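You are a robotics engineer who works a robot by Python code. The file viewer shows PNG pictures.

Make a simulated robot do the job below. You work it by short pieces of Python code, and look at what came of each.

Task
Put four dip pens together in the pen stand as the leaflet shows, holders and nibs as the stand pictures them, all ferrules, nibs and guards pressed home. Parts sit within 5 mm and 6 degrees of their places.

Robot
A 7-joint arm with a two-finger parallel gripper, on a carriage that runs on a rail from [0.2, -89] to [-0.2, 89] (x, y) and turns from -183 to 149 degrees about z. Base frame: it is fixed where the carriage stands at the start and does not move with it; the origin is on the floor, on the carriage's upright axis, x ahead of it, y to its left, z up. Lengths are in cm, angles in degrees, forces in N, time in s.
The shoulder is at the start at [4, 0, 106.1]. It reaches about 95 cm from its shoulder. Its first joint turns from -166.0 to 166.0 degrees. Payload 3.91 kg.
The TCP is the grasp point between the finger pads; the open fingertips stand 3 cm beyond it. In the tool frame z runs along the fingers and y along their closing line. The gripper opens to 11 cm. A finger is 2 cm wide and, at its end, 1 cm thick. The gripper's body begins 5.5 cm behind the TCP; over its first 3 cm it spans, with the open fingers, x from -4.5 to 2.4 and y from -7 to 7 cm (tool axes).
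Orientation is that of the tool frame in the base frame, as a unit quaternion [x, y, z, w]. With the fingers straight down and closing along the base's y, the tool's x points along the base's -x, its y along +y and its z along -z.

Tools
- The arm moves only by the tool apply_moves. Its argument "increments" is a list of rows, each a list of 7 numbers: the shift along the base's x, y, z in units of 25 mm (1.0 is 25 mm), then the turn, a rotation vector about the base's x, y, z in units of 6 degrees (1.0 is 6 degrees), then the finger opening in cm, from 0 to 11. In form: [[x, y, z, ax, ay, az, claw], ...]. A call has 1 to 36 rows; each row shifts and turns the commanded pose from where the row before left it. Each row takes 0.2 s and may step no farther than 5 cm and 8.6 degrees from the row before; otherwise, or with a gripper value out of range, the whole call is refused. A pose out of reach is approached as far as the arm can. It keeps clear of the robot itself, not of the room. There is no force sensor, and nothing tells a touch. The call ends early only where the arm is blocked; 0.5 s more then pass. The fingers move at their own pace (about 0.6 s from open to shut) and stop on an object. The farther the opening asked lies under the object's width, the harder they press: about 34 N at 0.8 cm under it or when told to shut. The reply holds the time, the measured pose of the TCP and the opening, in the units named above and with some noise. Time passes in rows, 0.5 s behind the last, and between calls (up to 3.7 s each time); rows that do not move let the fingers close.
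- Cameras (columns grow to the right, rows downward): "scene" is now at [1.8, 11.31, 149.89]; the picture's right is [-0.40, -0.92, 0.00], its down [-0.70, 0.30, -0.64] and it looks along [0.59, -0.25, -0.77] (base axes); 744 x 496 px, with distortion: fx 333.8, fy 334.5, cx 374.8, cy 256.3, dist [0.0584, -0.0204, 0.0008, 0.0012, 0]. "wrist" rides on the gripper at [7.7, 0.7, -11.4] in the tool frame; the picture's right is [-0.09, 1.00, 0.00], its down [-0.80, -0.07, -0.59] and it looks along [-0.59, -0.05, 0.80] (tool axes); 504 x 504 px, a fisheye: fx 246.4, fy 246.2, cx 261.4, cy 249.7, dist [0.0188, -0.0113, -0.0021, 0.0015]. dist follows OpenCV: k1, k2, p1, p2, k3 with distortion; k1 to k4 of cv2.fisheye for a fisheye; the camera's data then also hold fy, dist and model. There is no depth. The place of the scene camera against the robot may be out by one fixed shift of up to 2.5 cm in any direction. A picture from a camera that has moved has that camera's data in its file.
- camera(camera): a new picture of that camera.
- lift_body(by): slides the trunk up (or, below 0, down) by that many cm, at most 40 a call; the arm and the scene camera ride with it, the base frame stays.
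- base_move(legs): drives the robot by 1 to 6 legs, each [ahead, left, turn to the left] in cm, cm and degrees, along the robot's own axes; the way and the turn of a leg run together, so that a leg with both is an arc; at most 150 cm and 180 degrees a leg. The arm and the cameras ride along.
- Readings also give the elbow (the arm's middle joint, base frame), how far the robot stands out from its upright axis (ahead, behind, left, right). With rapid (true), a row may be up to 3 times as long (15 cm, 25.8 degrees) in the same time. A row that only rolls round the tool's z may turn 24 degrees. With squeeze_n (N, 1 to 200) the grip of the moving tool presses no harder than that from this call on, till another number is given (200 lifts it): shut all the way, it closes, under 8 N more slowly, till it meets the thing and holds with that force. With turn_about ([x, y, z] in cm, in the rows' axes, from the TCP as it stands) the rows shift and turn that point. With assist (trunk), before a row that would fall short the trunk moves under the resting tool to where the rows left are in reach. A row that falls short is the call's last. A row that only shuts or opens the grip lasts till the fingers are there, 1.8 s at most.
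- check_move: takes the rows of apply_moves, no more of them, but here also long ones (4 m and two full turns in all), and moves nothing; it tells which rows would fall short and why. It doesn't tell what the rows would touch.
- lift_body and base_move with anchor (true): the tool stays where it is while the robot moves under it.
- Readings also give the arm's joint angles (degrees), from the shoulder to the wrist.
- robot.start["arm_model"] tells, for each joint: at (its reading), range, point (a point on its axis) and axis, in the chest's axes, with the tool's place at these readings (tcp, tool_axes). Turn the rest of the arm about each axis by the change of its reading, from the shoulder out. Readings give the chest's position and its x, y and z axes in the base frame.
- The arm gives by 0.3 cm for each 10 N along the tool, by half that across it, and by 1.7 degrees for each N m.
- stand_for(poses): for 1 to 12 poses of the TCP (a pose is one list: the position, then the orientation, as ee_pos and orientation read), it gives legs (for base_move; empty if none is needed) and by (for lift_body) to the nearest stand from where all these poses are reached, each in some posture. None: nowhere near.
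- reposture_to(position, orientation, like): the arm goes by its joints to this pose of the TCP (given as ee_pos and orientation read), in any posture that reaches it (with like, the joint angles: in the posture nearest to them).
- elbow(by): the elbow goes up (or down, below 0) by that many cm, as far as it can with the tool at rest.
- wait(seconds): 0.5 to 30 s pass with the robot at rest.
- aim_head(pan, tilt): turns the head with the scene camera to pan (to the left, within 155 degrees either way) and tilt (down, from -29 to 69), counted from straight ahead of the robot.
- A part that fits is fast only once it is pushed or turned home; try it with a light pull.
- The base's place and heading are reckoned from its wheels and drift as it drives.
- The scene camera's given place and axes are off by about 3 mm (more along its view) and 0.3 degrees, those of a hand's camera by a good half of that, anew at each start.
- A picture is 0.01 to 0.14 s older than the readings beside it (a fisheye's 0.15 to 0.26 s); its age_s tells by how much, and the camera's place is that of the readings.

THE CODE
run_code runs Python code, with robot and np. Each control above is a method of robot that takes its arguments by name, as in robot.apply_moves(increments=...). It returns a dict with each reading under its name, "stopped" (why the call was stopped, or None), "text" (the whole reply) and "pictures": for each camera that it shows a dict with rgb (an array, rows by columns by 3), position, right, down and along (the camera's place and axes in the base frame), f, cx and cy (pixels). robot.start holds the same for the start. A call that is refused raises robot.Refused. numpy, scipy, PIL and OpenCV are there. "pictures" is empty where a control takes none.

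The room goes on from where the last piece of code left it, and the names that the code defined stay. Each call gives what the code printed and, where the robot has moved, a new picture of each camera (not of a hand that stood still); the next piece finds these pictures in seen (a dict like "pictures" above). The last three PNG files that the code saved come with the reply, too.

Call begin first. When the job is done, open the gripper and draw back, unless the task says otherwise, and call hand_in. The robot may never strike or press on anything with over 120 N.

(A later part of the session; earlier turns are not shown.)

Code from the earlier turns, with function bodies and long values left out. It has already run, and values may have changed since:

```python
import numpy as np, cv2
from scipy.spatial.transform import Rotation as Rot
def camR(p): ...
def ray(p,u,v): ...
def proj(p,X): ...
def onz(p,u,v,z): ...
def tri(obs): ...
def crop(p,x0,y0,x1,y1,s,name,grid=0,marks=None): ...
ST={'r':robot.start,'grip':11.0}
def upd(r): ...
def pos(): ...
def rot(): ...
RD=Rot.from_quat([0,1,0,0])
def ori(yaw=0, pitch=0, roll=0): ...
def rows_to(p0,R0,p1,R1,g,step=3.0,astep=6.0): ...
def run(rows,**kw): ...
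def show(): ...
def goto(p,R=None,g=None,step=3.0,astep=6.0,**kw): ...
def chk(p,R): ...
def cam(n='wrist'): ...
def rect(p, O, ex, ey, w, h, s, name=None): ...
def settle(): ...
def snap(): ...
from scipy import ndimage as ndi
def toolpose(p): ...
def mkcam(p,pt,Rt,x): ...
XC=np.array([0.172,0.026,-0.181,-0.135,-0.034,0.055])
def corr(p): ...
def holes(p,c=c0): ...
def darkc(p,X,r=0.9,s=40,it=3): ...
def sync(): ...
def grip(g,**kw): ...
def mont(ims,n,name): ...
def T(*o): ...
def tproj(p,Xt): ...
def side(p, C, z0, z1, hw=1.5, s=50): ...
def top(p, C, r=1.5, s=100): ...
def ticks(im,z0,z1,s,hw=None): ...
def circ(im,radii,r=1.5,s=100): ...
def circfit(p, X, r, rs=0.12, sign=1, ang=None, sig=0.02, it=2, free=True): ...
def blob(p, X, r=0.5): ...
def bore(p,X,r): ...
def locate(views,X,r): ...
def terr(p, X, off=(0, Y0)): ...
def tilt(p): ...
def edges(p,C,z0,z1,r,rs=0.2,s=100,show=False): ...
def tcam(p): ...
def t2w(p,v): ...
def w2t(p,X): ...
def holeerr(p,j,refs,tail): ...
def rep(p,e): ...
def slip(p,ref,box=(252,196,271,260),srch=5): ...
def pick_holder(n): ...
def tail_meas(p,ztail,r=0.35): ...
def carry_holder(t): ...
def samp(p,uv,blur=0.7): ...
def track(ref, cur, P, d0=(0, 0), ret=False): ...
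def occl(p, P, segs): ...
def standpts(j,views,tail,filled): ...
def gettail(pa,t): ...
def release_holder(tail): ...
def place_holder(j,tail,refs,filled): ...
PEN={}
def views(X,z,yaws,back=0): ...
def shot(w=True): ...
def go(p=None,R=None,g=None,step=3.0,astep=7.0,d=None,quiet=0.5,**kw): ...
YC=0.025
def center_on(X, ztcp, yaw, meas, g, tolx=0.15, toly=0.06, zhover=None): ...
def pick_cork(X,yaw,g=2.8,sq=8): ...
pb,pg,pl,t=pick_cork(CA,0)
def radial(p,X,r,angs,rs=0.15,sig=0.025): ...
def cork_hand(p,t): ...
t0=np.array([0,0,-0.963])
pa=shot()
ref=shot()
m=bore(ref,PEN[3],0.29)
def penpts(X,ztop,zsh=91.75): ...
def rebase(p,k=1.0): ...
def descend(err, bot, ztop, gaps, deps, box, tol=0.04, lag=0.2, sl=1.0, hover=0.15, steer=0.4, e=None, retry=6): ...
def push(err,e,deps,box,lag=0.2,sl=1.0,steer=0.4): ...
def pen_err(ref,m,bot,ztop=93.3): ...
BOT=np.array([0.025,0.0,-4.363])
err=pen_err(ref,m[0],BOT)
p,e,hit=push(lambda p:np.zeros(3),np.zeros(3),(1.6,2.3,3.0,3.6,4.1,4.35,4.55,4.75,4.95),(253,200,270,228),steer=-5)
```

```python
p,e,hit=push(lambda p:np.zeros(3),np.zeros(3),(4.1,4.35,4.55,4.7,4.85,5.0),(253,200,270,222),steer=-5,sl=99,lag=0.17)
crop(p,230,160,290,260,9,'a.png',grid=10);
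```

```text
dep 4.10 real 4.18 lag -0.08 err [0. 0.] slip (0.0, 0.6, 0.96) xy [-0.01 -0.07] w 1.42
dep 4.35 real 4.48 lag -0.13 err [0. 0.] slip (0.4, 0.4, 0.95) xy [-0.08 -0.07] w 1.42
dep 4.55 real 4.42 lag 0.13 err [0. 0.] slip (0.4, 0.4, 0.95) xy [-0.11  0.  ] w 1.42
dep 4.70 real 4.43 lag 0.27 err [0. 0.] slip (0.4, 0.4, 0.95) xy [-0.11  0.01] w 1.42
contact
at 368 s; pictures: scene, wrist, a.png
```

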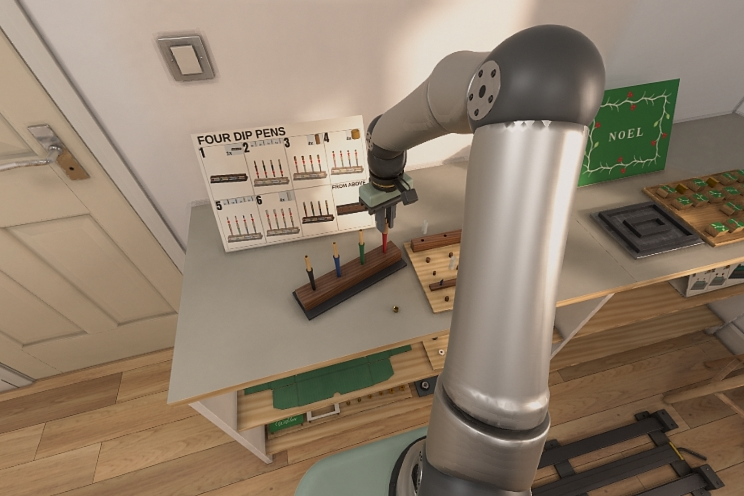

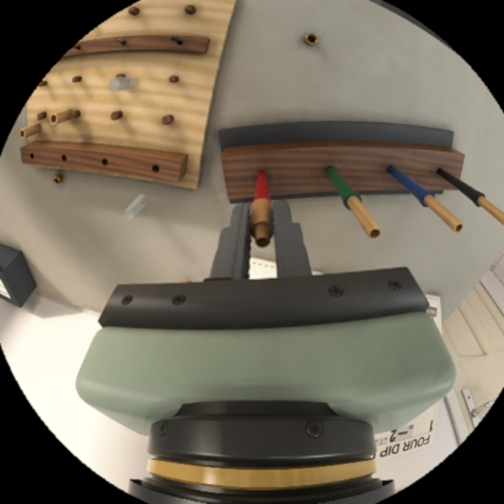

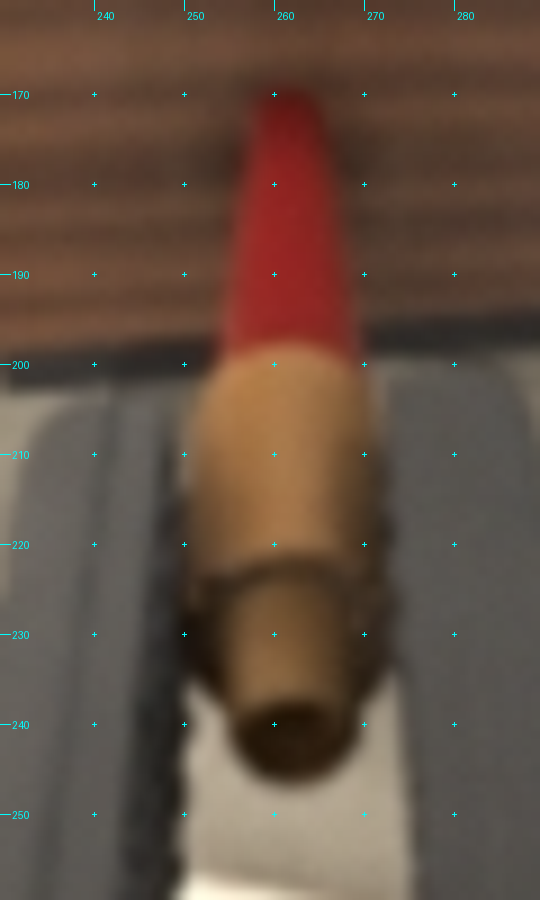

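```python
def release(g=2.8,up=6.5):
    p=shot(False); go(d=[0,0,max(0,p['pt'][2]-ST['cp'][2]-ST['o']-0.05)],quiet=1.5); grip(g); go(d=[0,0,up],step=1.5); p=shot(); rebase(p,0.7); return p
p=release()
go([54,-30,102],ori(0),g=4)
CB=np.array([52.57,-31.53,84.0]); CC=np.array([54.39,-38.26,84.0])
VB=views(CB,89,[0,-90]); VC=views(CC,89,[-90,0])
CB=locate(VB+VC[1:],CB,0.47); CC=locate(VC+VB,CC,0.47)
mont([top(p,[53.5,-35,81.6],8,40) for p in VB+VC],2,'a.png')
```

```text
loc [ 52.562 -31.516  84.216] [0.039, 0.047, 0.083] r [np.float64(0.46), np.float64(0.47), np.float64(0.47)] fit [0.004, 0.006, 0.007]
loc [ 54.335 -38.174  84.203] [0.041, 0.086, 0.031, 0.096] r [np.float64(0.46), np.float64(0.47), np.float64(0.45), np.float64(0.44)] fit [0.006, 0.007, 0.007, 0.007]
at 384 s; pictures: scene, wrist, a.png
```

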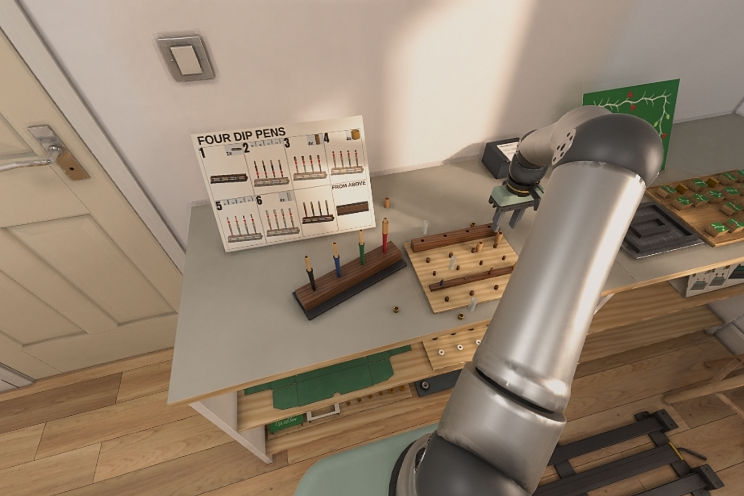

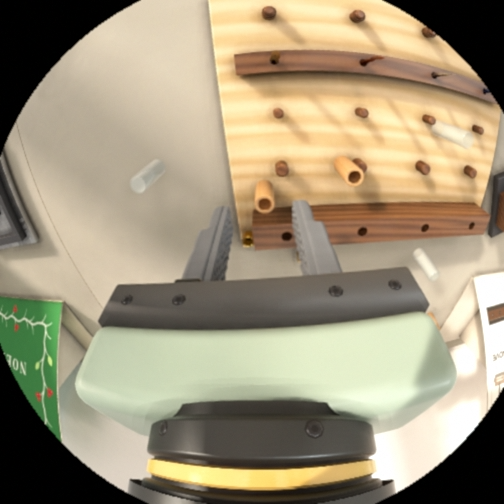

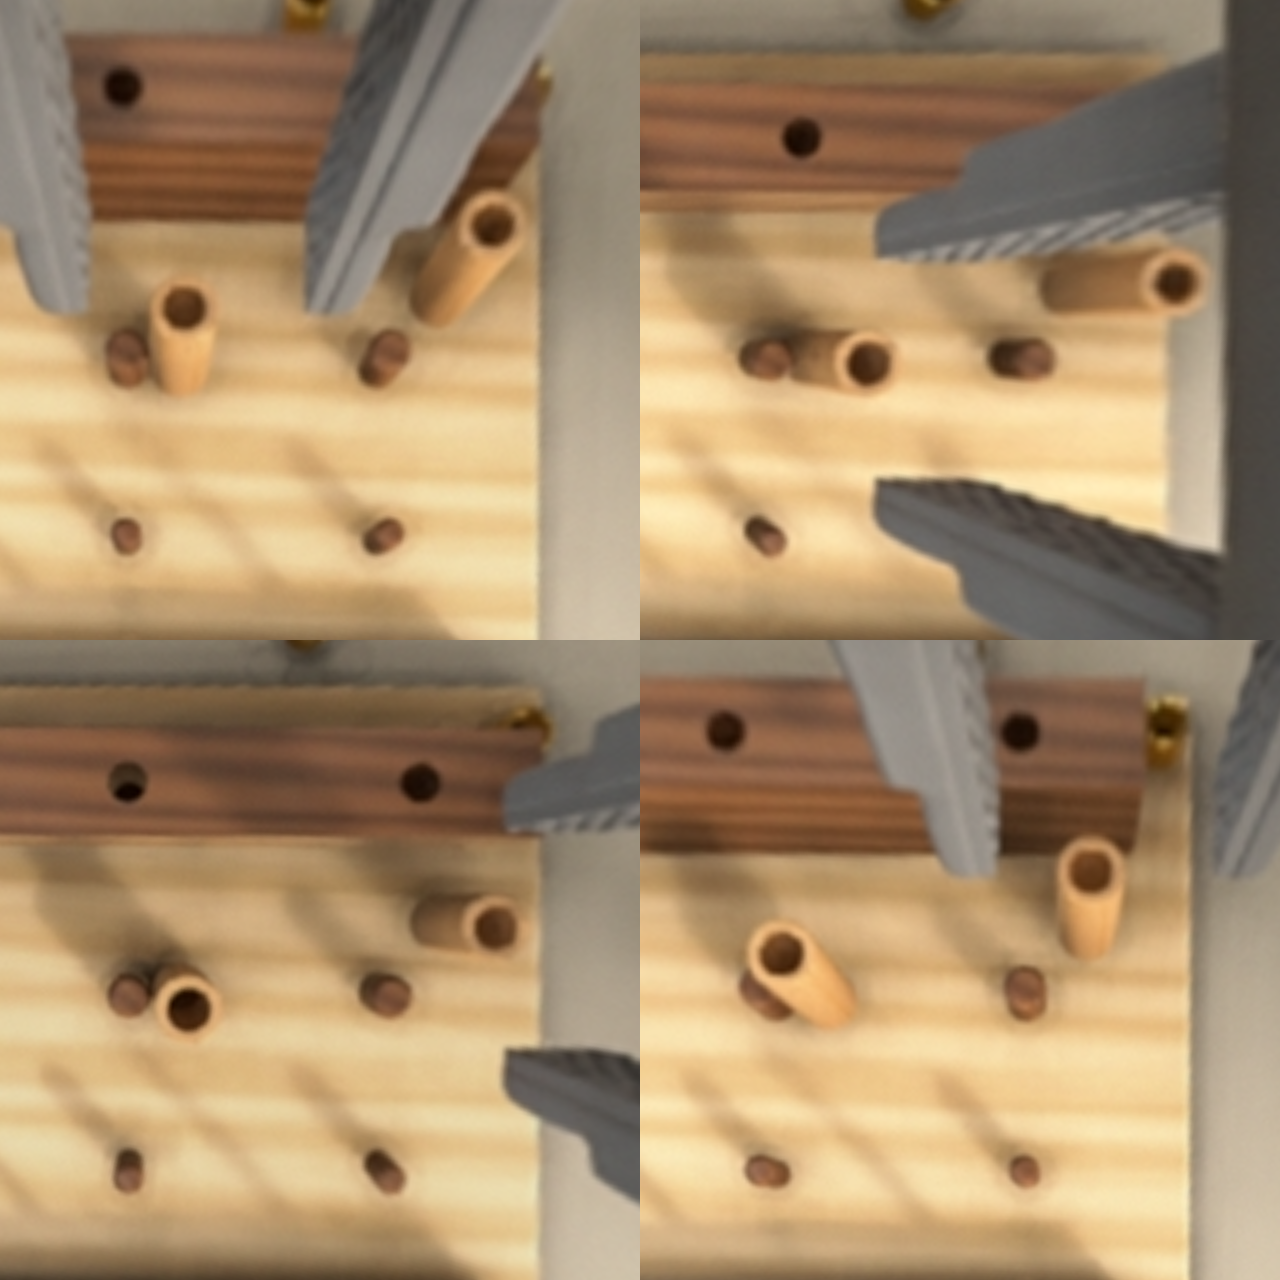

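```python
def pick_cork(X,yaw,g=2.8,sq=8,up=1.15):
    pb,t=center_on(X,X[2]+up,yaw,lambda p:bore(p,X,0.47)[0],g)
    w=grip(0,squeeze_n=sq); pg=shot()
    go(d=[0,0,1],step=0.5); go(d=[0,0,4],step=1.5); pl=shot()
    print('w',w,ST['r']['gripper_width'],'top: open',t.round(3))
    b0=cork_hand(pb,t)
    mont([crop(q,230,175,290,260,6,None,grid=10,marks=proj(tcam(q),[t,t+[-0.73,0,-3.4]])) for q in (pb,pg,pl)],3,'a.png')
    return t
def cork_over(t):
    go([ST['cp'][0],ST['cp'][1],106]); go([58,-15,106],ori(19)); pa=shot(); rebase(pa,0.7)
    b=cork_hand(pa,t); print('bottom',b.round(3)); b[0]-=0.02; b[1]=(b[1]+0.01)/2
    return b
def place_cork(j,bot):
    off=ori(19).apply(RD.inv().apply([bot[0],bot[1],0]))
    go([PEN[j][0]-off[0],PEN[j][1]-off[1],106],ori(19)); go([PEN[j][0]-off[0],PEN[j][1]-off[1],96.27-bot[2]+3]); ref=shot(); rebase(ref,0.7); m=bore(ref,PEN[j],0.29)[0]; print('peg',(m-PEN[j]).round(2))
    err=pen_err(ref,m,bot); v=int(proj(tcam(ref),bot+[0,0,3.4])[1])
    p,e,hit=descend(err,bot,96.27,(1.8,1.0,0.55,0.3,0.15),(0.1,0.3,0.55,0.9,1.5),(253,v-15,270,v+6),e=err(ref))
    if hit: return p,False
    p,e,hit=push(lambda p:np.zeros(3),np.zeros(3),(2.3,3.0,3.6,4.1,4.35,4.5,4.65,4.8,4.95),(253,200,270,222),steer=-5,sl=99,lag=0.2)
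    crop(p,230,160,290,260,6,'b.png',grid=10); return p,True
t=pick_cork(CC,0); bot=cork_over(t)
```

```text
feature in tool [ 0.02  -0.009 -1.42 ] z 85.62 [ 0.15 -0.03]
feature in tool [-0.024 -0.016 -1.186] z 85.39 [ 0.04 -0.01]
w 1.38 1.38 top: open [-0.024 -0.016 -1.186]
far 0.033 near -0.102 yl -0.063 yr -0.041
far -0.043 near -0.037 yl -0.045 yr -0.009
bottom [-2.700e-02 -2.000e-03 -4.586e+00]
at 396 s; pictures: scene, wrist, a.png
```

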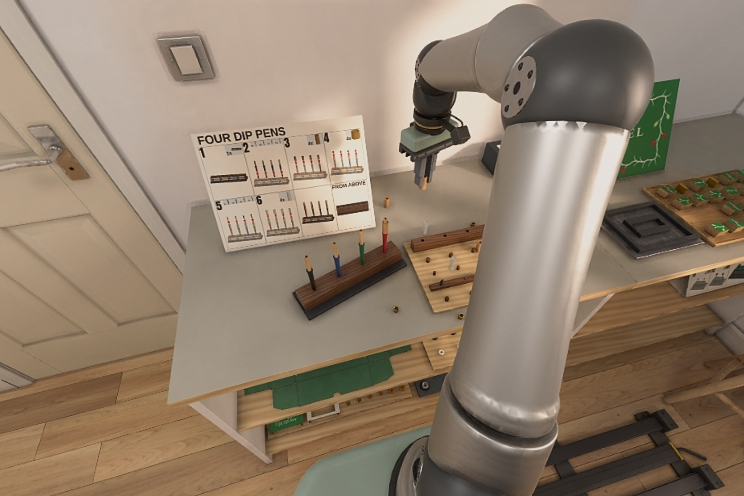

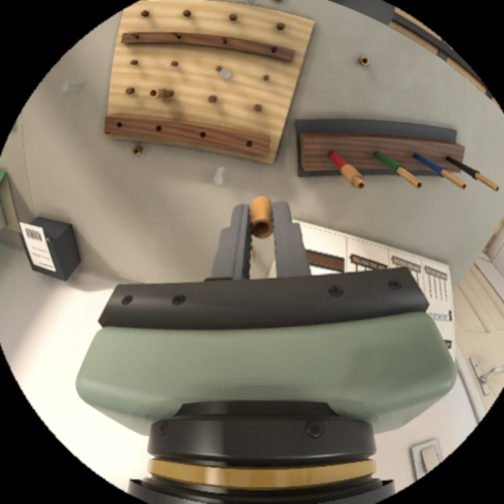

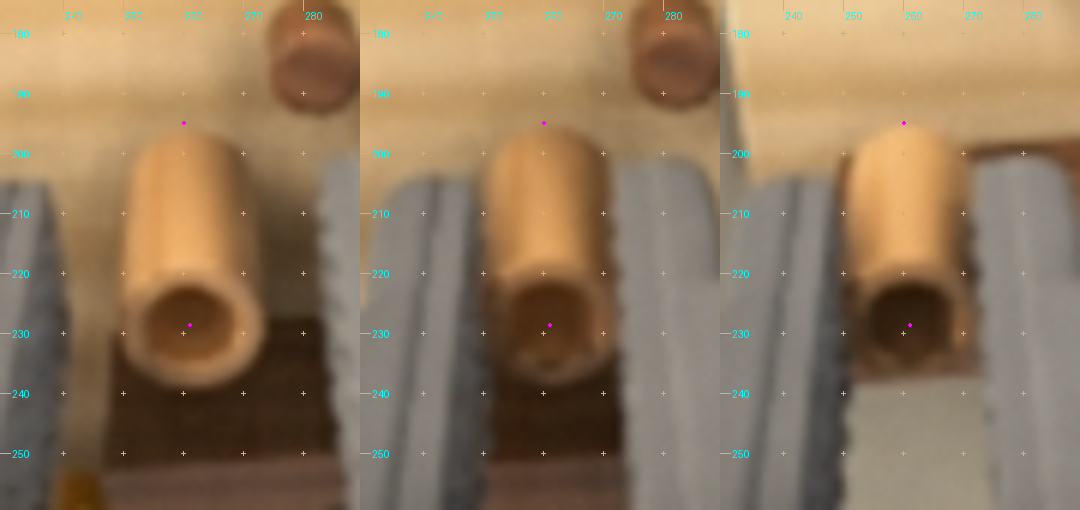

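```python
bot[0]=-0.03
p,ok=place_cork(2,bot); print(ok)
```

```text
peg [0.03 0.05 0.  ]
cmd [ 53.58   0.49 102.66] pt-cmd [-0.13 -0.03 -0.01] err [ 0.128 -0.024 -1.79 ] tilt [-0.06 -0.08]
cmd [ 53.65   0.47 101.87] pt-cmd [-0.07  0.01 -0.14] err [-0.065 -0.099 -0.872] tilt [-0.18 -0.08]
cmd [ 53.61   0.41 101.48] pt-cmd [-0.02  0.01  0.12] err [ 0.02   0.014 -0.748] tilt [-0.09 -0.09]
cmd [ 53.63   0.42 101.16] pt-cmd [-0.    0.04 -0.04] err [ 0.002  0.017 -0.27 ] tilt [-0.09  0.02]
cmd [ 53.63   0.43 101.02] pt-cmd [-0.1   0.01 -0.1 ] err [-0.051 -0.005 -0.068] tilt [-0.09 -0.09]
cmd [ 53.6    0.43 101.17] pt-cmd [-0.08 -0.12  0.01] err [-0.007  0.082 -0.325] tilt [-0.22 -0.06]
cmd [ 53.59   0.47 101.01] pt-cmd [-0.16  0.02  0.01] err [ 0.086 -0.03  -0.166] tilt [-0.06 -0.03]
cmd [ 53.64   0.46 101.17] pt-cmd [-0.15 -0.01 -0.01] err [ 0.082 -0.025 -0.3  ] tilt [-0.14 -0.05]
cmd [ 53.69   0.44 101.03] pt-cmd [-0.03 -0.07  0.09] err [-0.014  0.011 -0.258] tilt [-0.02 -0.06]
dep 0.10 real 0.16 lag -0.06 err [-0.021  0.019] slip (0.0, 0.0, 1.0) xy [-0.1  -0.05] w 1.38
dep 0.30 real 0.29 lag 0.01 err [-0.026  0.015] slip (0.0, 0.0, 1.0) xy [-0.12 -0.06] w 1.38
dep 0.55 real 0.50 lag 0.05 err [0.002 0.055] slip (0.0, 0.0, 1.0) xy [-0.14 -0.12] w 1.38
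dep 0.90 real 0.94 lag -0.04 err [-0.002  0.067] slip (0.0, 0.0, 1.0) xy [-0.12 -0.13] w 1.38
dep 1.50 real 1.51 lag -0.01 err [0. 0.] slip (0.0, 0.0, 1.0) xy [-0.1 -0.1] w 1.38
dep 2.30 real 2.40 lag -0.10 err [0. 0.] slip (0.0, 0.2, 0.99) xy [-0.06 -0.12] w 1.38
dep 3.00 real 3.06 lag -0.06 err [0. 0.] slip (-0.2, 0.0, 0.99) xy [-0.15 -0.03] w 1.38
dep 3.60 real 3.64 lag -0.04 err [0. 0.] slip (0.0, 0.0, 0.99) xy [-0.12 -0.04] w 1.38
dep 4.10 real 4.11 lag -0.01 err [0. 0.] slip (0.0, -0.4, 0.99) xy [-0.12 -0.04] w 1.38
dep 4.35 real 4.40 lag -0.05 err [0. 0.] slip (0.0, -0.4, 0.99) xy [-0.13 -0.06] w 1.38
dep 4.50 real 4.51 lag -0.01 err [0. 0.] slip (0.2, -0.4, 0.99) xy [-0.08 -0.06] w 1.38
dep 4.65 real 4.55 lag 0.10 err [0. 0.] slip (0.2, -0.4, 0.99) xy [-0.07 -0.04] w 1.38
dep 4.80 real 4.54 lag 0.26 err [0. 0.] slip (0.2, -0.4, 0.99) xy [-0.08 -0.09] w 1.38
contact
True
at 422 s; pictures: scene, wrist, b.png
```

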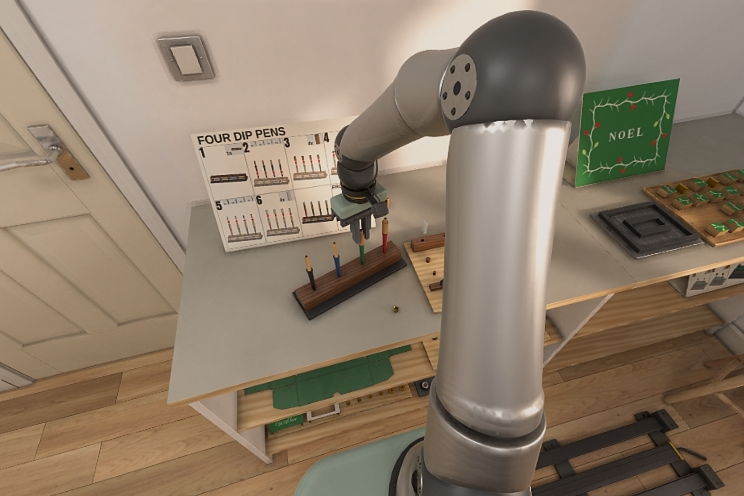

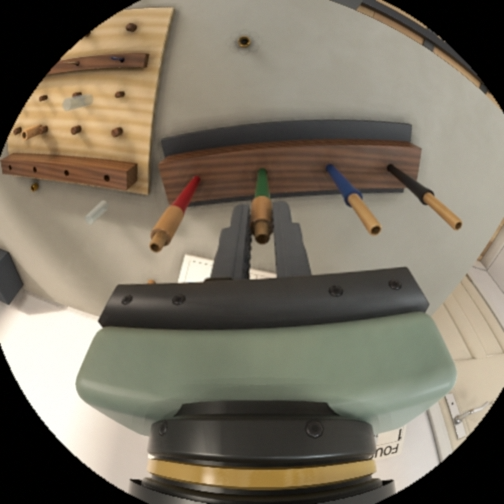

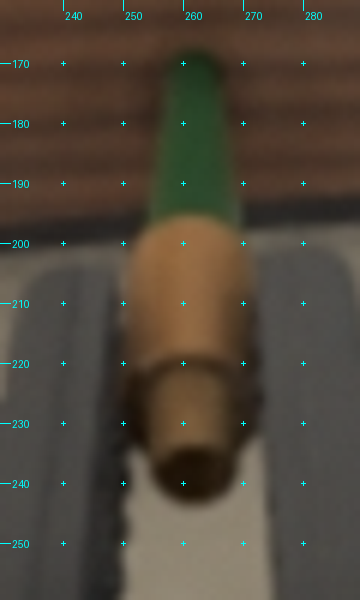

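```python
release(); go([54,-28,102],ori(-40)); 
t=pick_cork(CB,-90); bot=cork_over(t)
```

```text
feature in tool [-0.04   0.147 -1.411] z 85.63 [0.1  0.05]
feature in tool [-0.088  0.07  -0.958] z 85.17 [0.11 0.03]
w 1.37 1.36 top: open [-0.088  0.07  -0.958]
far -0.08 near -0.012 yl 0.127 yr -0.068
far 0.012 near -0.091 yl -0.072 yr -0.05
bottom [-0.037  0.007 -4.358]
at 442 s; pictures: scene, wrist, a.png
```

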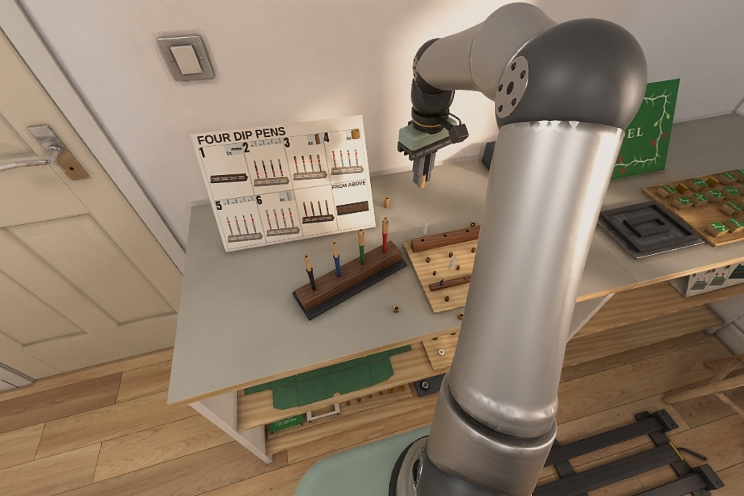

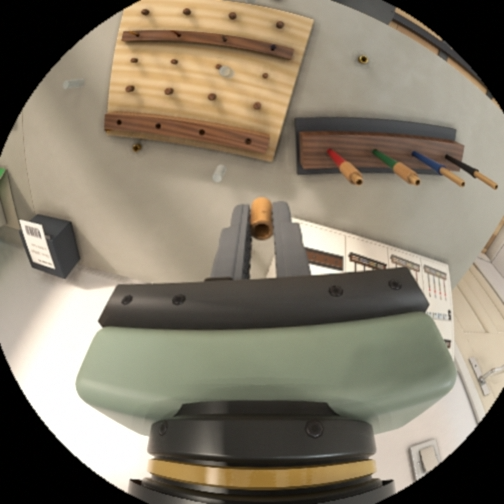

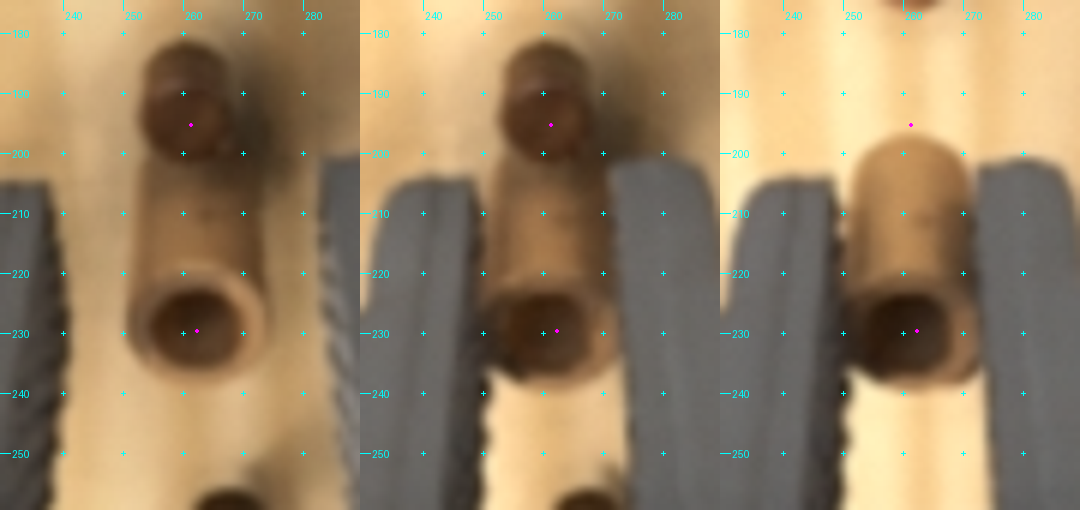

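```python
bot[0]=-0.035
p,ok=place_cork(1,bot); print(ok)
```

```text
peg [0.01 0.   0.  ]
cmd [ 51.3    6.84 102.43] pt-cmd [-0.04 -0.06 -0.02] err [-0.007  0.071 -1.777] tilt [-0.15  0.22]
cmd [ 51.3    6.88 101.65] pt-cmd [ 0.01 -0.04 -0.04] err [-0.021 -0.031 -0.985] tilt [-0.17  0.13]
cmd [ 51.28   6.87 101.21] pt-cmd [ 0.03 -0.1  -0.15] err [-0.048  0.064 -0.435] tilt [-0.11  0.26]
cmd [ 51.25   6.9  101.  ] pt-cmd [ 0.15 -0.04 -0.05] err [-0.019 -0.021 -0.316] tilt [-0.15  0.18]
cmd [ 51.24   6.89 100.86] pt-cmd [0.08 0.03 0.02] err [-0.022 -0.018 -0.244] tilt [-0.19  0.22]
dep 0.10 real 0.05 lag 0.05 err [0.002 0.071] slip (0.0, 0.0, 1.0) xy [ 0.07 -0.06] w 1.36
dep 0.30 real 0.41 lag -0.11 err [-0.038  0.041] slip (0.0, 0.0, 1.0) xy [ 0.07 -0.11] w 1.36
dep 0.55 real 0.57 lag -0.02 err [-0.059  0.028] slip (0.0, 0.0, 1.0) xy [ 0.07 -0.17] w 1.36
dep 0.90 real 0.84 lag 0.06 err [-0.022  0.05 ] slip (0.0, 0.0, 1.0) xy [ 0.05 -0.11] w 1.36
dep 1.50 real 1.44 lag 0.06 err [0. 0.] slip (0.0, 0.0, 1.0) xy [-0.03 -0.15] w 1.36
dep 2.30 real 2.32 lag -0.02 err [0. 0.] slip (0.0, 0.0, 1.0) xy [ 0.03 -0.13] w 1.36
dep 3.00 real 2.95 lag 0.05 err [0. 0.] slip (0.0, 0.4, 0.99) xy [0.07 0.02] w 1.36
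dep 3.60 real 3.57 lag 0.03 err [0. 0.] slip (0.0, 0.4, 0.98) xy [ 0.04 -0.06] w 1.36
dep 4.10 real 4.08 lag 0.02 err [0. 0.] slip (0.2, 0.0, 0.97) xy [ 0.08 -0.07] w 1.36
dep 4.35 real 4.43 lag -0.08 err [0. 0.] slip (0.2, 0.0, 0.97) xy [-0.03 -0.2 ] w 1.36
dep 4.50 real 4.51 lag -0.01 err [0. 0.] slip (0.2, 0.0, 0.98) xy [ 0.04 -0.19] w 1.36
dep 4.65 real 4.46 lag 0.19 err [0. 0.] slip (0.2, 0.0, 0.98) xy [ 0.02 -0.09] w 1.36
dep 4.80 real 4.47 lag 0.33 err [0. 0.] slip (0.4, 0.0, 0.98) xy [ 0.03 -0.11] w 1.36
contact
True
at 464 s; pictures: scene, wrist, b.png
```

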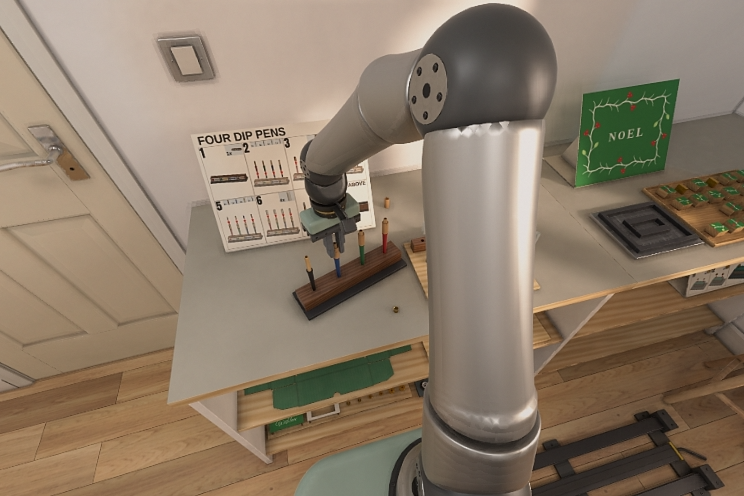

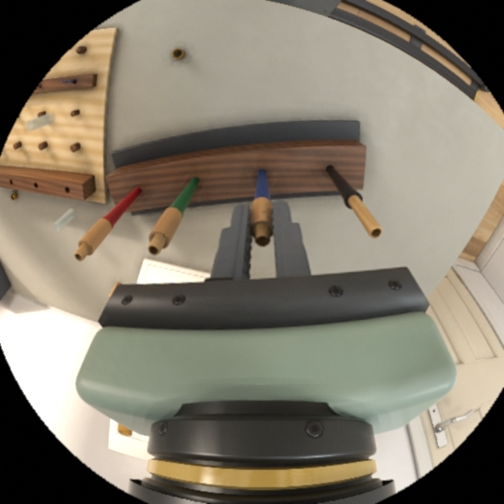

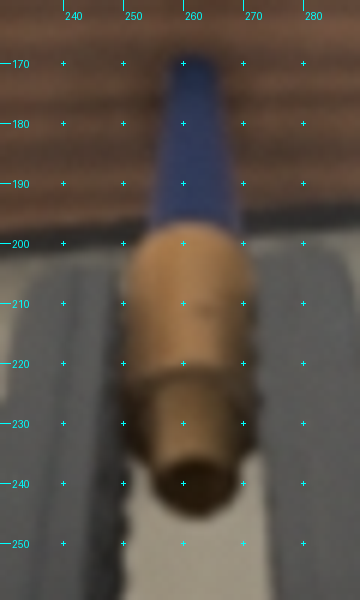

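```python
release(); go([62,-18,103],ori(0),g=3)
go([68,-19,100],ori(0,0)); A1=shot()
go([70,-21,97],ori(65,20)); A2=shot(); show()
mont([crop(A1,252,0,504,300,2.8,None,grid=20),crop(A2,150,0,402,300,2.8,None,grid=20)],2,'a.png')
```

```text
t 474.0 pos [70.08, -20.9, 96.97] q [-0.529, 0.831, 0.094, 0.146] w 2.95 J [39.4, 60.2, 38.1, 53.8, -13.3, 70.4, -79.3] elb [32.35, -20.03, 122.39] chest [-0.07, 0.02, 106.03]
at 474 s; pictures: scene, wrist, a.png
```

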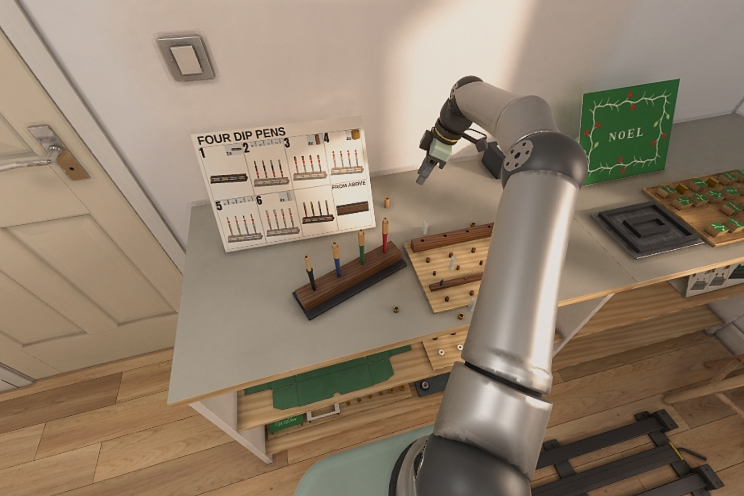

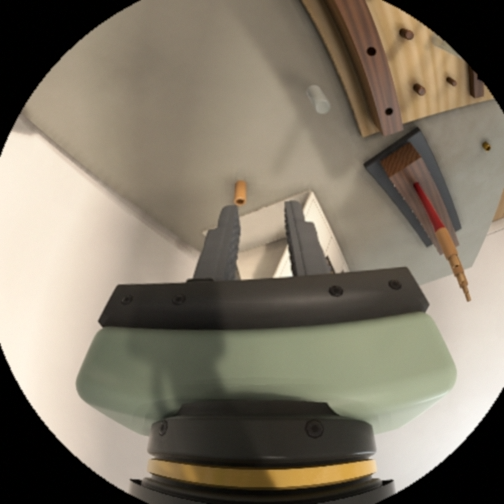

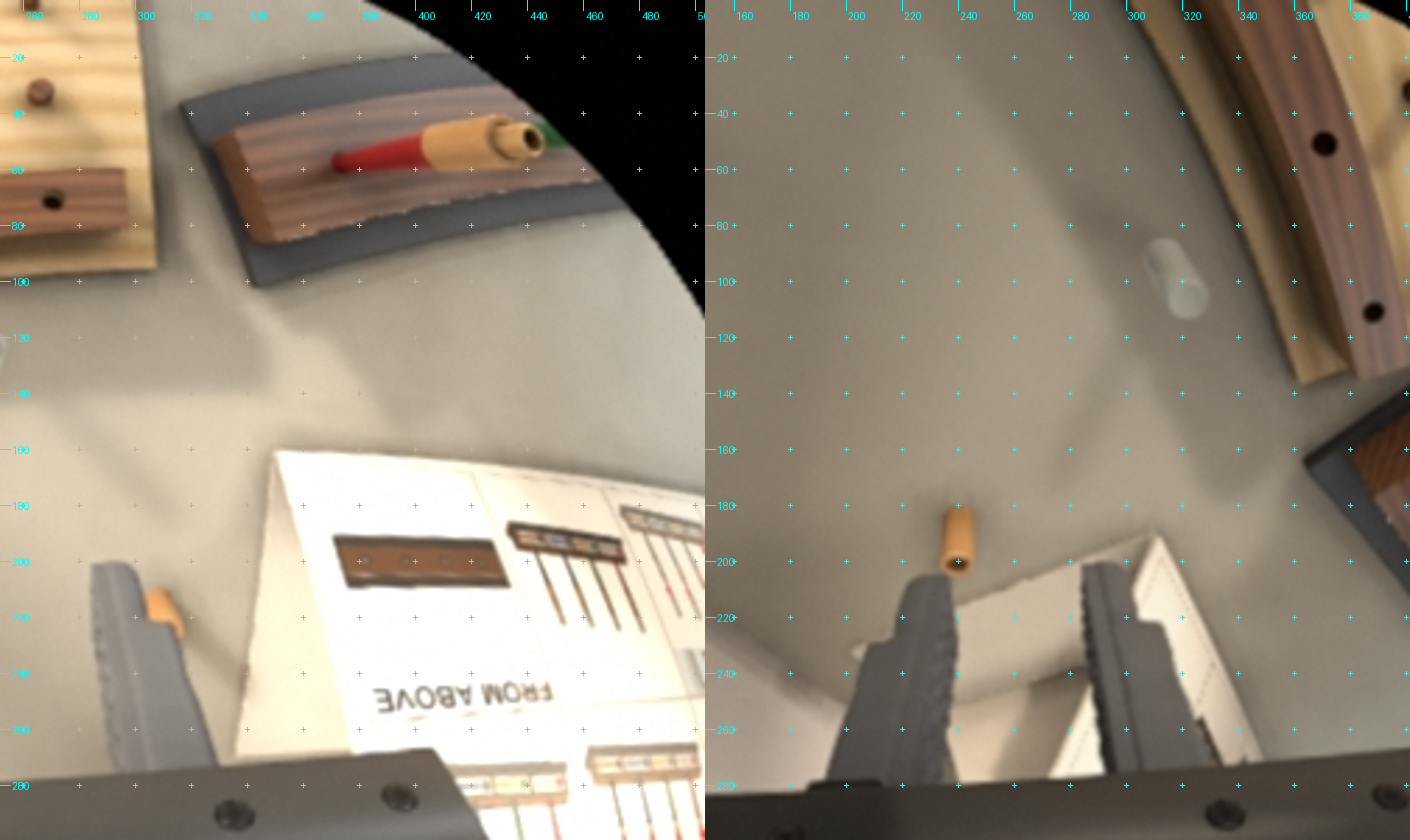

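```python
c1=tri([(A1,350.3,160.5),(A2,311,190.5)]); c2=tri([(A1,335.5,269),(A2,201.5,232)]); print(c1,c2)
def online(p,u,v,y):
    o,d=ray(p,u,v); return o+d*(y-o[1])/d[1]
print(online(A1,378,268,c1[0][1]), online(A2,273,277,c1[0][1]))
CD=onz(A2,239.7,200.5,83.4); print(CD)
def chk2(p,R):
    print(robot.check_move(increments=rows_to(ST['cp'],ST['cR'],p,R,3,10,30))['text'])
chk2([CD[0]-0.3,CD[1]-0.7,84.3],ori(65,20)); chk2([CD[0]-1,CD[1]-2,92],ori(65,20))
```

```text
(array([69.36585923, -7.11907456, 80.20457531]), [0.055, 0.055]) (array([88.47475022, -7.82451189, 80.08538105]), [0.02, 0.02])
[77.37852679 -7.11907456 92.78717771] [76.16563839 -7.11907456 91.61330061]
[ 77.09094054 -13.1599656   83.4       ]
every row is in reach
every row is in reach
at 474 s; pictures: scene, wrist
```

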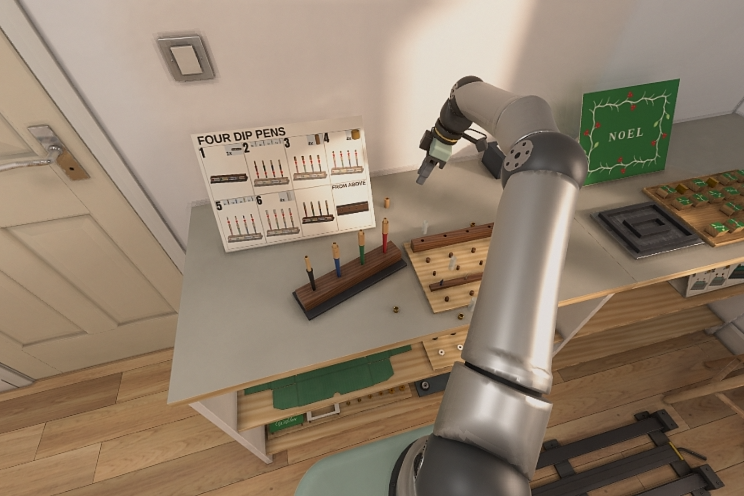

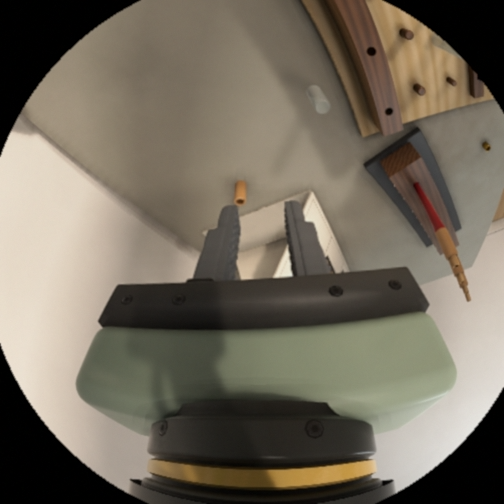

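```python
ST['pitch']=0
def Dt(): return RD.inv()*ori(0,ST['pitch'])
def vori(y): return ori(y,ST['pitch'])
def shot(w=True):
    if w: settle()
    p=cam(); pt,Rt=toolpose(p); P=(pt+p['ee'])/2
    q=mkcam(p,P,Rt,XC); q['pt']=P; q['cp']=ST['cp'].copy(); q['cR']=ST['cR']; q['raw']=p; q['D']=Dt(); q['Rt']=Rt*Dt().inv()
    return q
def tcam(p):
    q=mkcam(p,np.zeros(3),RD*p.get('D',Rot.identity()),XC); q['pt']=np.zeros(3); q['Rt']=RD; return q
def center_on(X,ztcp,yaw,meas,g,tolx=0.15,toly=0.06,zhover=None,xo=0):
    R=vori(yaw); o=-ori(yaw).apply([-xo,0,0])
    go([X[0]+o[0],X[1]+o[1],zhover if zhover else X[2]+4.4],R,g=g); p=shot(); m=meas(p); t=w2t(p,m); dz=p['pt'][2]-ST['cp'][2]
    d=t2w(p,[t[0]-xo,t[1]-YC,0])-p['pt']; go([ST['cp'][0]+d[0],ST['cp'][1]+d[1],ztcp+0.25-dz],step=1.2); dzs=[dz]
    for k in range(6):
        p=shot(); m=meas(p); t=w2t(p,m); dzs.append(p['pt'][2]-ST['cp'][2]); print('feature in tool',t.round(3),'z',p['pt'][2].round(2),tilt(p))
        if k>0 and abs(t[1]-YC)<toly and abs(t[0]-xo)<tolx: break
        if k==5: break
        d=(t2w(p,[t[0]-xo,t[1]-YC,0])-p['pt'])*0.65
        go([ST['cp'][0]+d[0],ST['cp'][1]+d[1],ztcp-np.mean(dzs[-3:])+0.1*(k%2)])
    return p,t
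ST['pitch']=12
print(robot.check_move(increments=rows_to(ST['cp'],ST['cR'],[77,-13.6,89],vori(75),3,5,10)+rows_to(np.array([77,-13.6,89]),vori(75),[77,-13.6,84.2],vori(75),3,2,10))['text'])
go([75,-19,90],vori(75),g=2.8); A3=shot(); show()
go([76.6,-15.5,88.5]); A4=shot(); show()
CD=locate([A2,A3,A4],CD,0.47)
s=cam('scene'); c=proj(s,pos()).astype(int); crop(s,c[0]-70,c[1]-80,c[0]+70,c[1]+30,7,'b.png');
```

```text
every row is in reach
t 475.9 pos [75.03, -18.88, 89.96] q [-0.605, 0.79, 0.064, 0.085] w 3.29 J [25.6, 75.7, 33.3, 27.6, -20.4, 80.2, -87.5] elb [39.06, -14.54, 112.61] chest [-0.07, 0.02, 106.03]
t 477.8 pos [76.6, -15.25, 88.57] q [-0.605, 0.79, 0.064, 0.084] w 3.28 J [20.9, 79.2, 32.8, 21.9, -20.4, 81.3, -85.8] elb [40.2, -11.36, 109.99] chest [-0.07, 0.02, 106.03]
loc [ 77.13  -13.069  83.472] [0.043, 0.032, 0.014] r [np.float64(0.43), np.float64(0.44), np.float64(0.45)] fit [0.007, 0.007, 0.008]
at 478 s; pictures: scene, wrist, b.png
```

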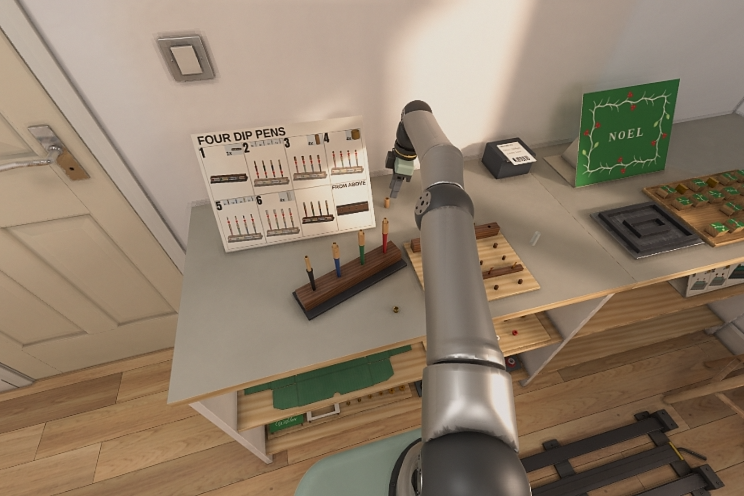

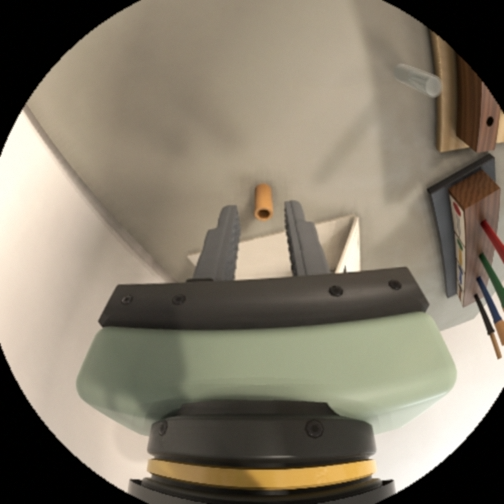

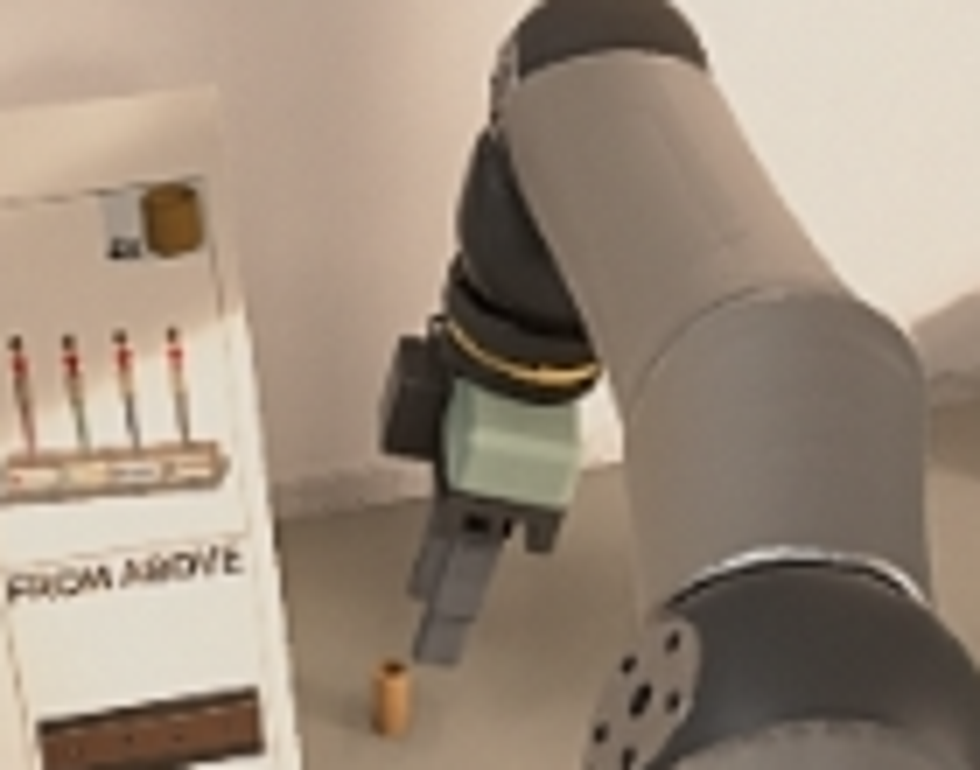

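```python
CD[2]=83.4
pb,t=center_on(CD,84.45,75,lambda p:bore(p,CD,0.47)[0],2.8,xo=0.45,zhover=87.8)
w=grip(0,squeeze_n=8); pg=shot()
go(d=[0,0,1],step=0.5); go(d=[-1,-2,4],step=1.5); pl=shot(); print(w,ST['r']['gripper_width'],t)
print(cork_hand(pb,t),cork_hand(pl,t))
mont([crop(q,230,175,290,260,6,None,grid=10,marks=proj(tcam(q),[t,t+[-0.73,0,-3.4]])) for q in (pb,pg,pl)],3,'a.png')
go([66,-18,100]); go([60,-15,106],vori(19)); pa=shot(); rebase(pa,0.7); b=cork_hand(pa,t); print(b,tilt(pa))
```

```text
feature in tool [ 0.571 -0.036 -1.399] z 84.8 [0.03 0.04]
feature in tool [ 0.375  0.021 -0.981] z 84.38 [-0.14  0.08]
1.38 1.38 [ 0.37451833  0.02144413 -0.9813923 ]
far 0.007 near -0.124 yl -0.089 yr -0.059
far -0.053 near -0.12 yl -0.103 yr -0.067
[ 4.40187136e-01  1.96868109e-03 -4.38139230e+00] [ 4.07911774e-01 -1.90417021e-03 -4.38139230e+00]
far -0.042 near -0.116 yl -0.11 yr -0.081
[ 4.11453973e-01  2.71271275e-03 -4.38139230e+00] [0.01 0.02]
at 491 s; pictures: scene, wrist, a.png
```

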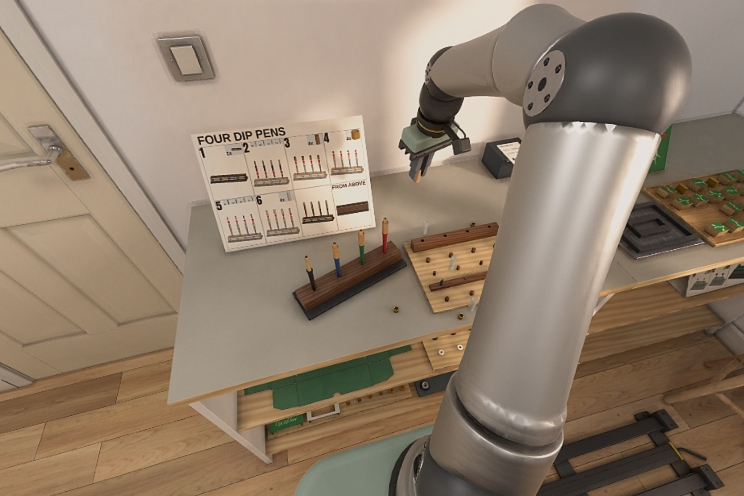

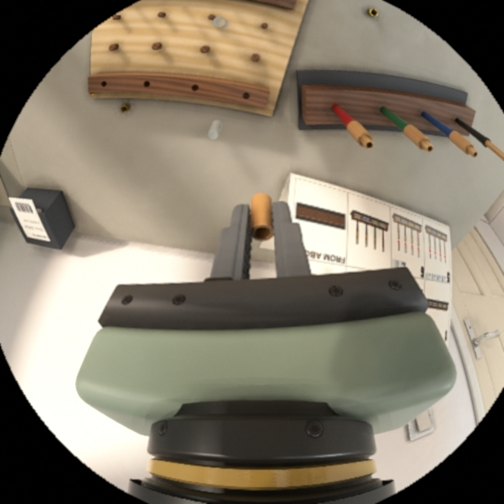

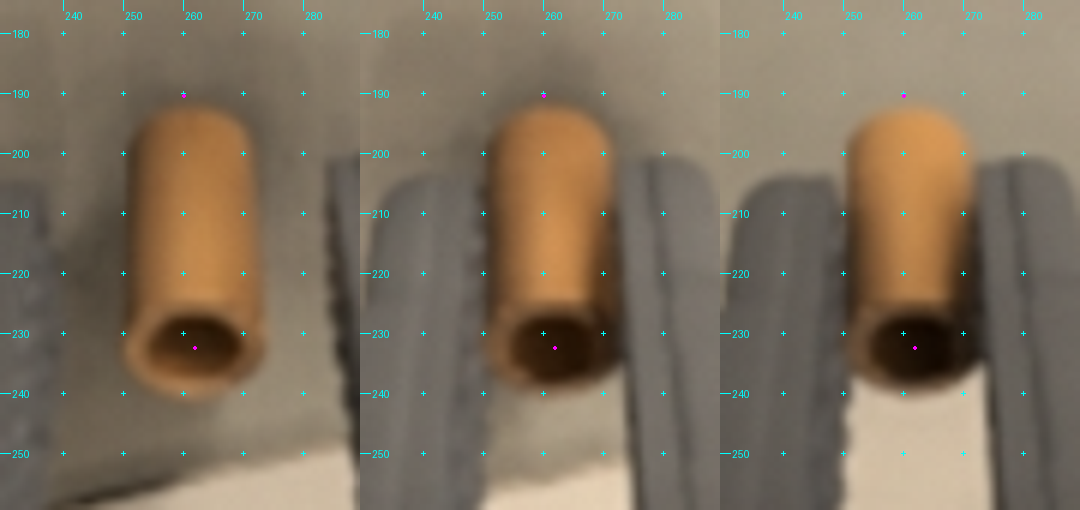

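```python
def place_cork(j,bot):
    off=ori(19).apply(RD.inv().apply([bot[0],bot[1],0]))
    go([PEN[j][0]-off[0],PEN[j][1]-off[1],106],vori(19)); go([PEN[j][0]-off[0],PEN[j][1]-off[1],96.27-bot[2]+3]); ref=shot(); rebase(ref,0.7); m=bore(ref,PEN[j],0.29)[0]; print('peg',(m-PEN[j]).round(2))
    err=pen_err(ref,m,bot); v=int(proj(tcam(ref),bot+[0,0,3.4])[1])
    p,e,hit=descend(err,bot,96.27,(1.8,1.0,0.55,0.3,0.15),(0.1,0.3,0.55,0.9,1.5),(253,v-15,270,v+5),e=err(ref))
    if hit: return p,False
    p,e,hit=push(lambda p:np.zeros(3),np.zeros(3),(2.3,3.0,3.6,4.1,4.35,4.5,4.65,4.8,4.95),(253,200,270,222),steer=-5,sl=99,lag=0.2)
    crop(p,230,160,290,260,6,'b.png',grid=10); return p,True
bot=np.array([0.385,0.005,-4.38])
p,ok=place_cork(0,bot); print(ok)
```

```text
peg [ 0.02 -0.04  0.  ]
cmd [ 48.69  13.06 102.45] pt-cmd [-0.01 -0.05  0.07] err [-0.088  0.039 -1.874] tilt [0.04 0.07]
cmd [ 48.64  13.09 101.58] pt-cmd [-0.01 -0.11  0.06] err [-0.035  0.002 -0.985] tilt [0.   0.03]
cmd [ 48.62  13.09 101.13] pt-cmd [ 0.01 -0.06  0.15] err [-0.003  0.006 -0.638] tilt [0.08 0.06]
cmd [ 48.62  13.09 100.86] pt-cmd [0.02 0.06 0.11] err [ 0.008  0.014 -0.32 ] tilt [0.1  0.09]
cmd [ 48.62  13.1  100.69] pt-cmd [-0.05  0.01  0.07] err [ 0.052 -0.003 -0.118] tilt [0.18 0.1 ]
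cmd [ 48.65  13.1  100.83] pt-cmd [ 0.06 -0.06  0.02] err [-0.083  0.018 -0.199] tilt [0.03 0.09]
cmd [ 48.61  13.11 100.71] pt-cmd [-0.02 -0.03  0.12] err [ 0.082  0.007 -0.177] tilt [0.16 0.15]
cmd [ 48.65  13.11 100.85] pt-cmd [-0.05  0.02  0.11] err [-0.07  -0.058 -0.312] tilt [0.03 0.  ]
cmd [ 48.61  13.08 100.72] pt-cmd [-0.07  0.14  0.13] err [ 0.039 -0.075 -0.201] tilt [0.   0.09]
cmd [ 48.63  13.04 100.84] pt-cmd [-0.09  0.    0.2 ] err [ 0.096  0.027 -0.386] tilt [0.11 0.08]
cmd [ 48.69  13.05 100.66] pt-cmd [-0.07 -0.03  0.12] err [-0.013  0.059 -0.13 ] tilt [0.04 0.11]
dep 0.10 real 0.02 lag 0.08 err [0.001 0.064] slip (0.0, 0.0, 1.0) xy [-0.09 -0.05] w 1.38
dep 0.30 real 0.04 lag 0.26 err [-0.003  0.061] slip (0.0, 0.0, 1.0) xy [-0.09 -0.06] w 1.38
contact
False
at 508 s; pictures: scene, wrist
```

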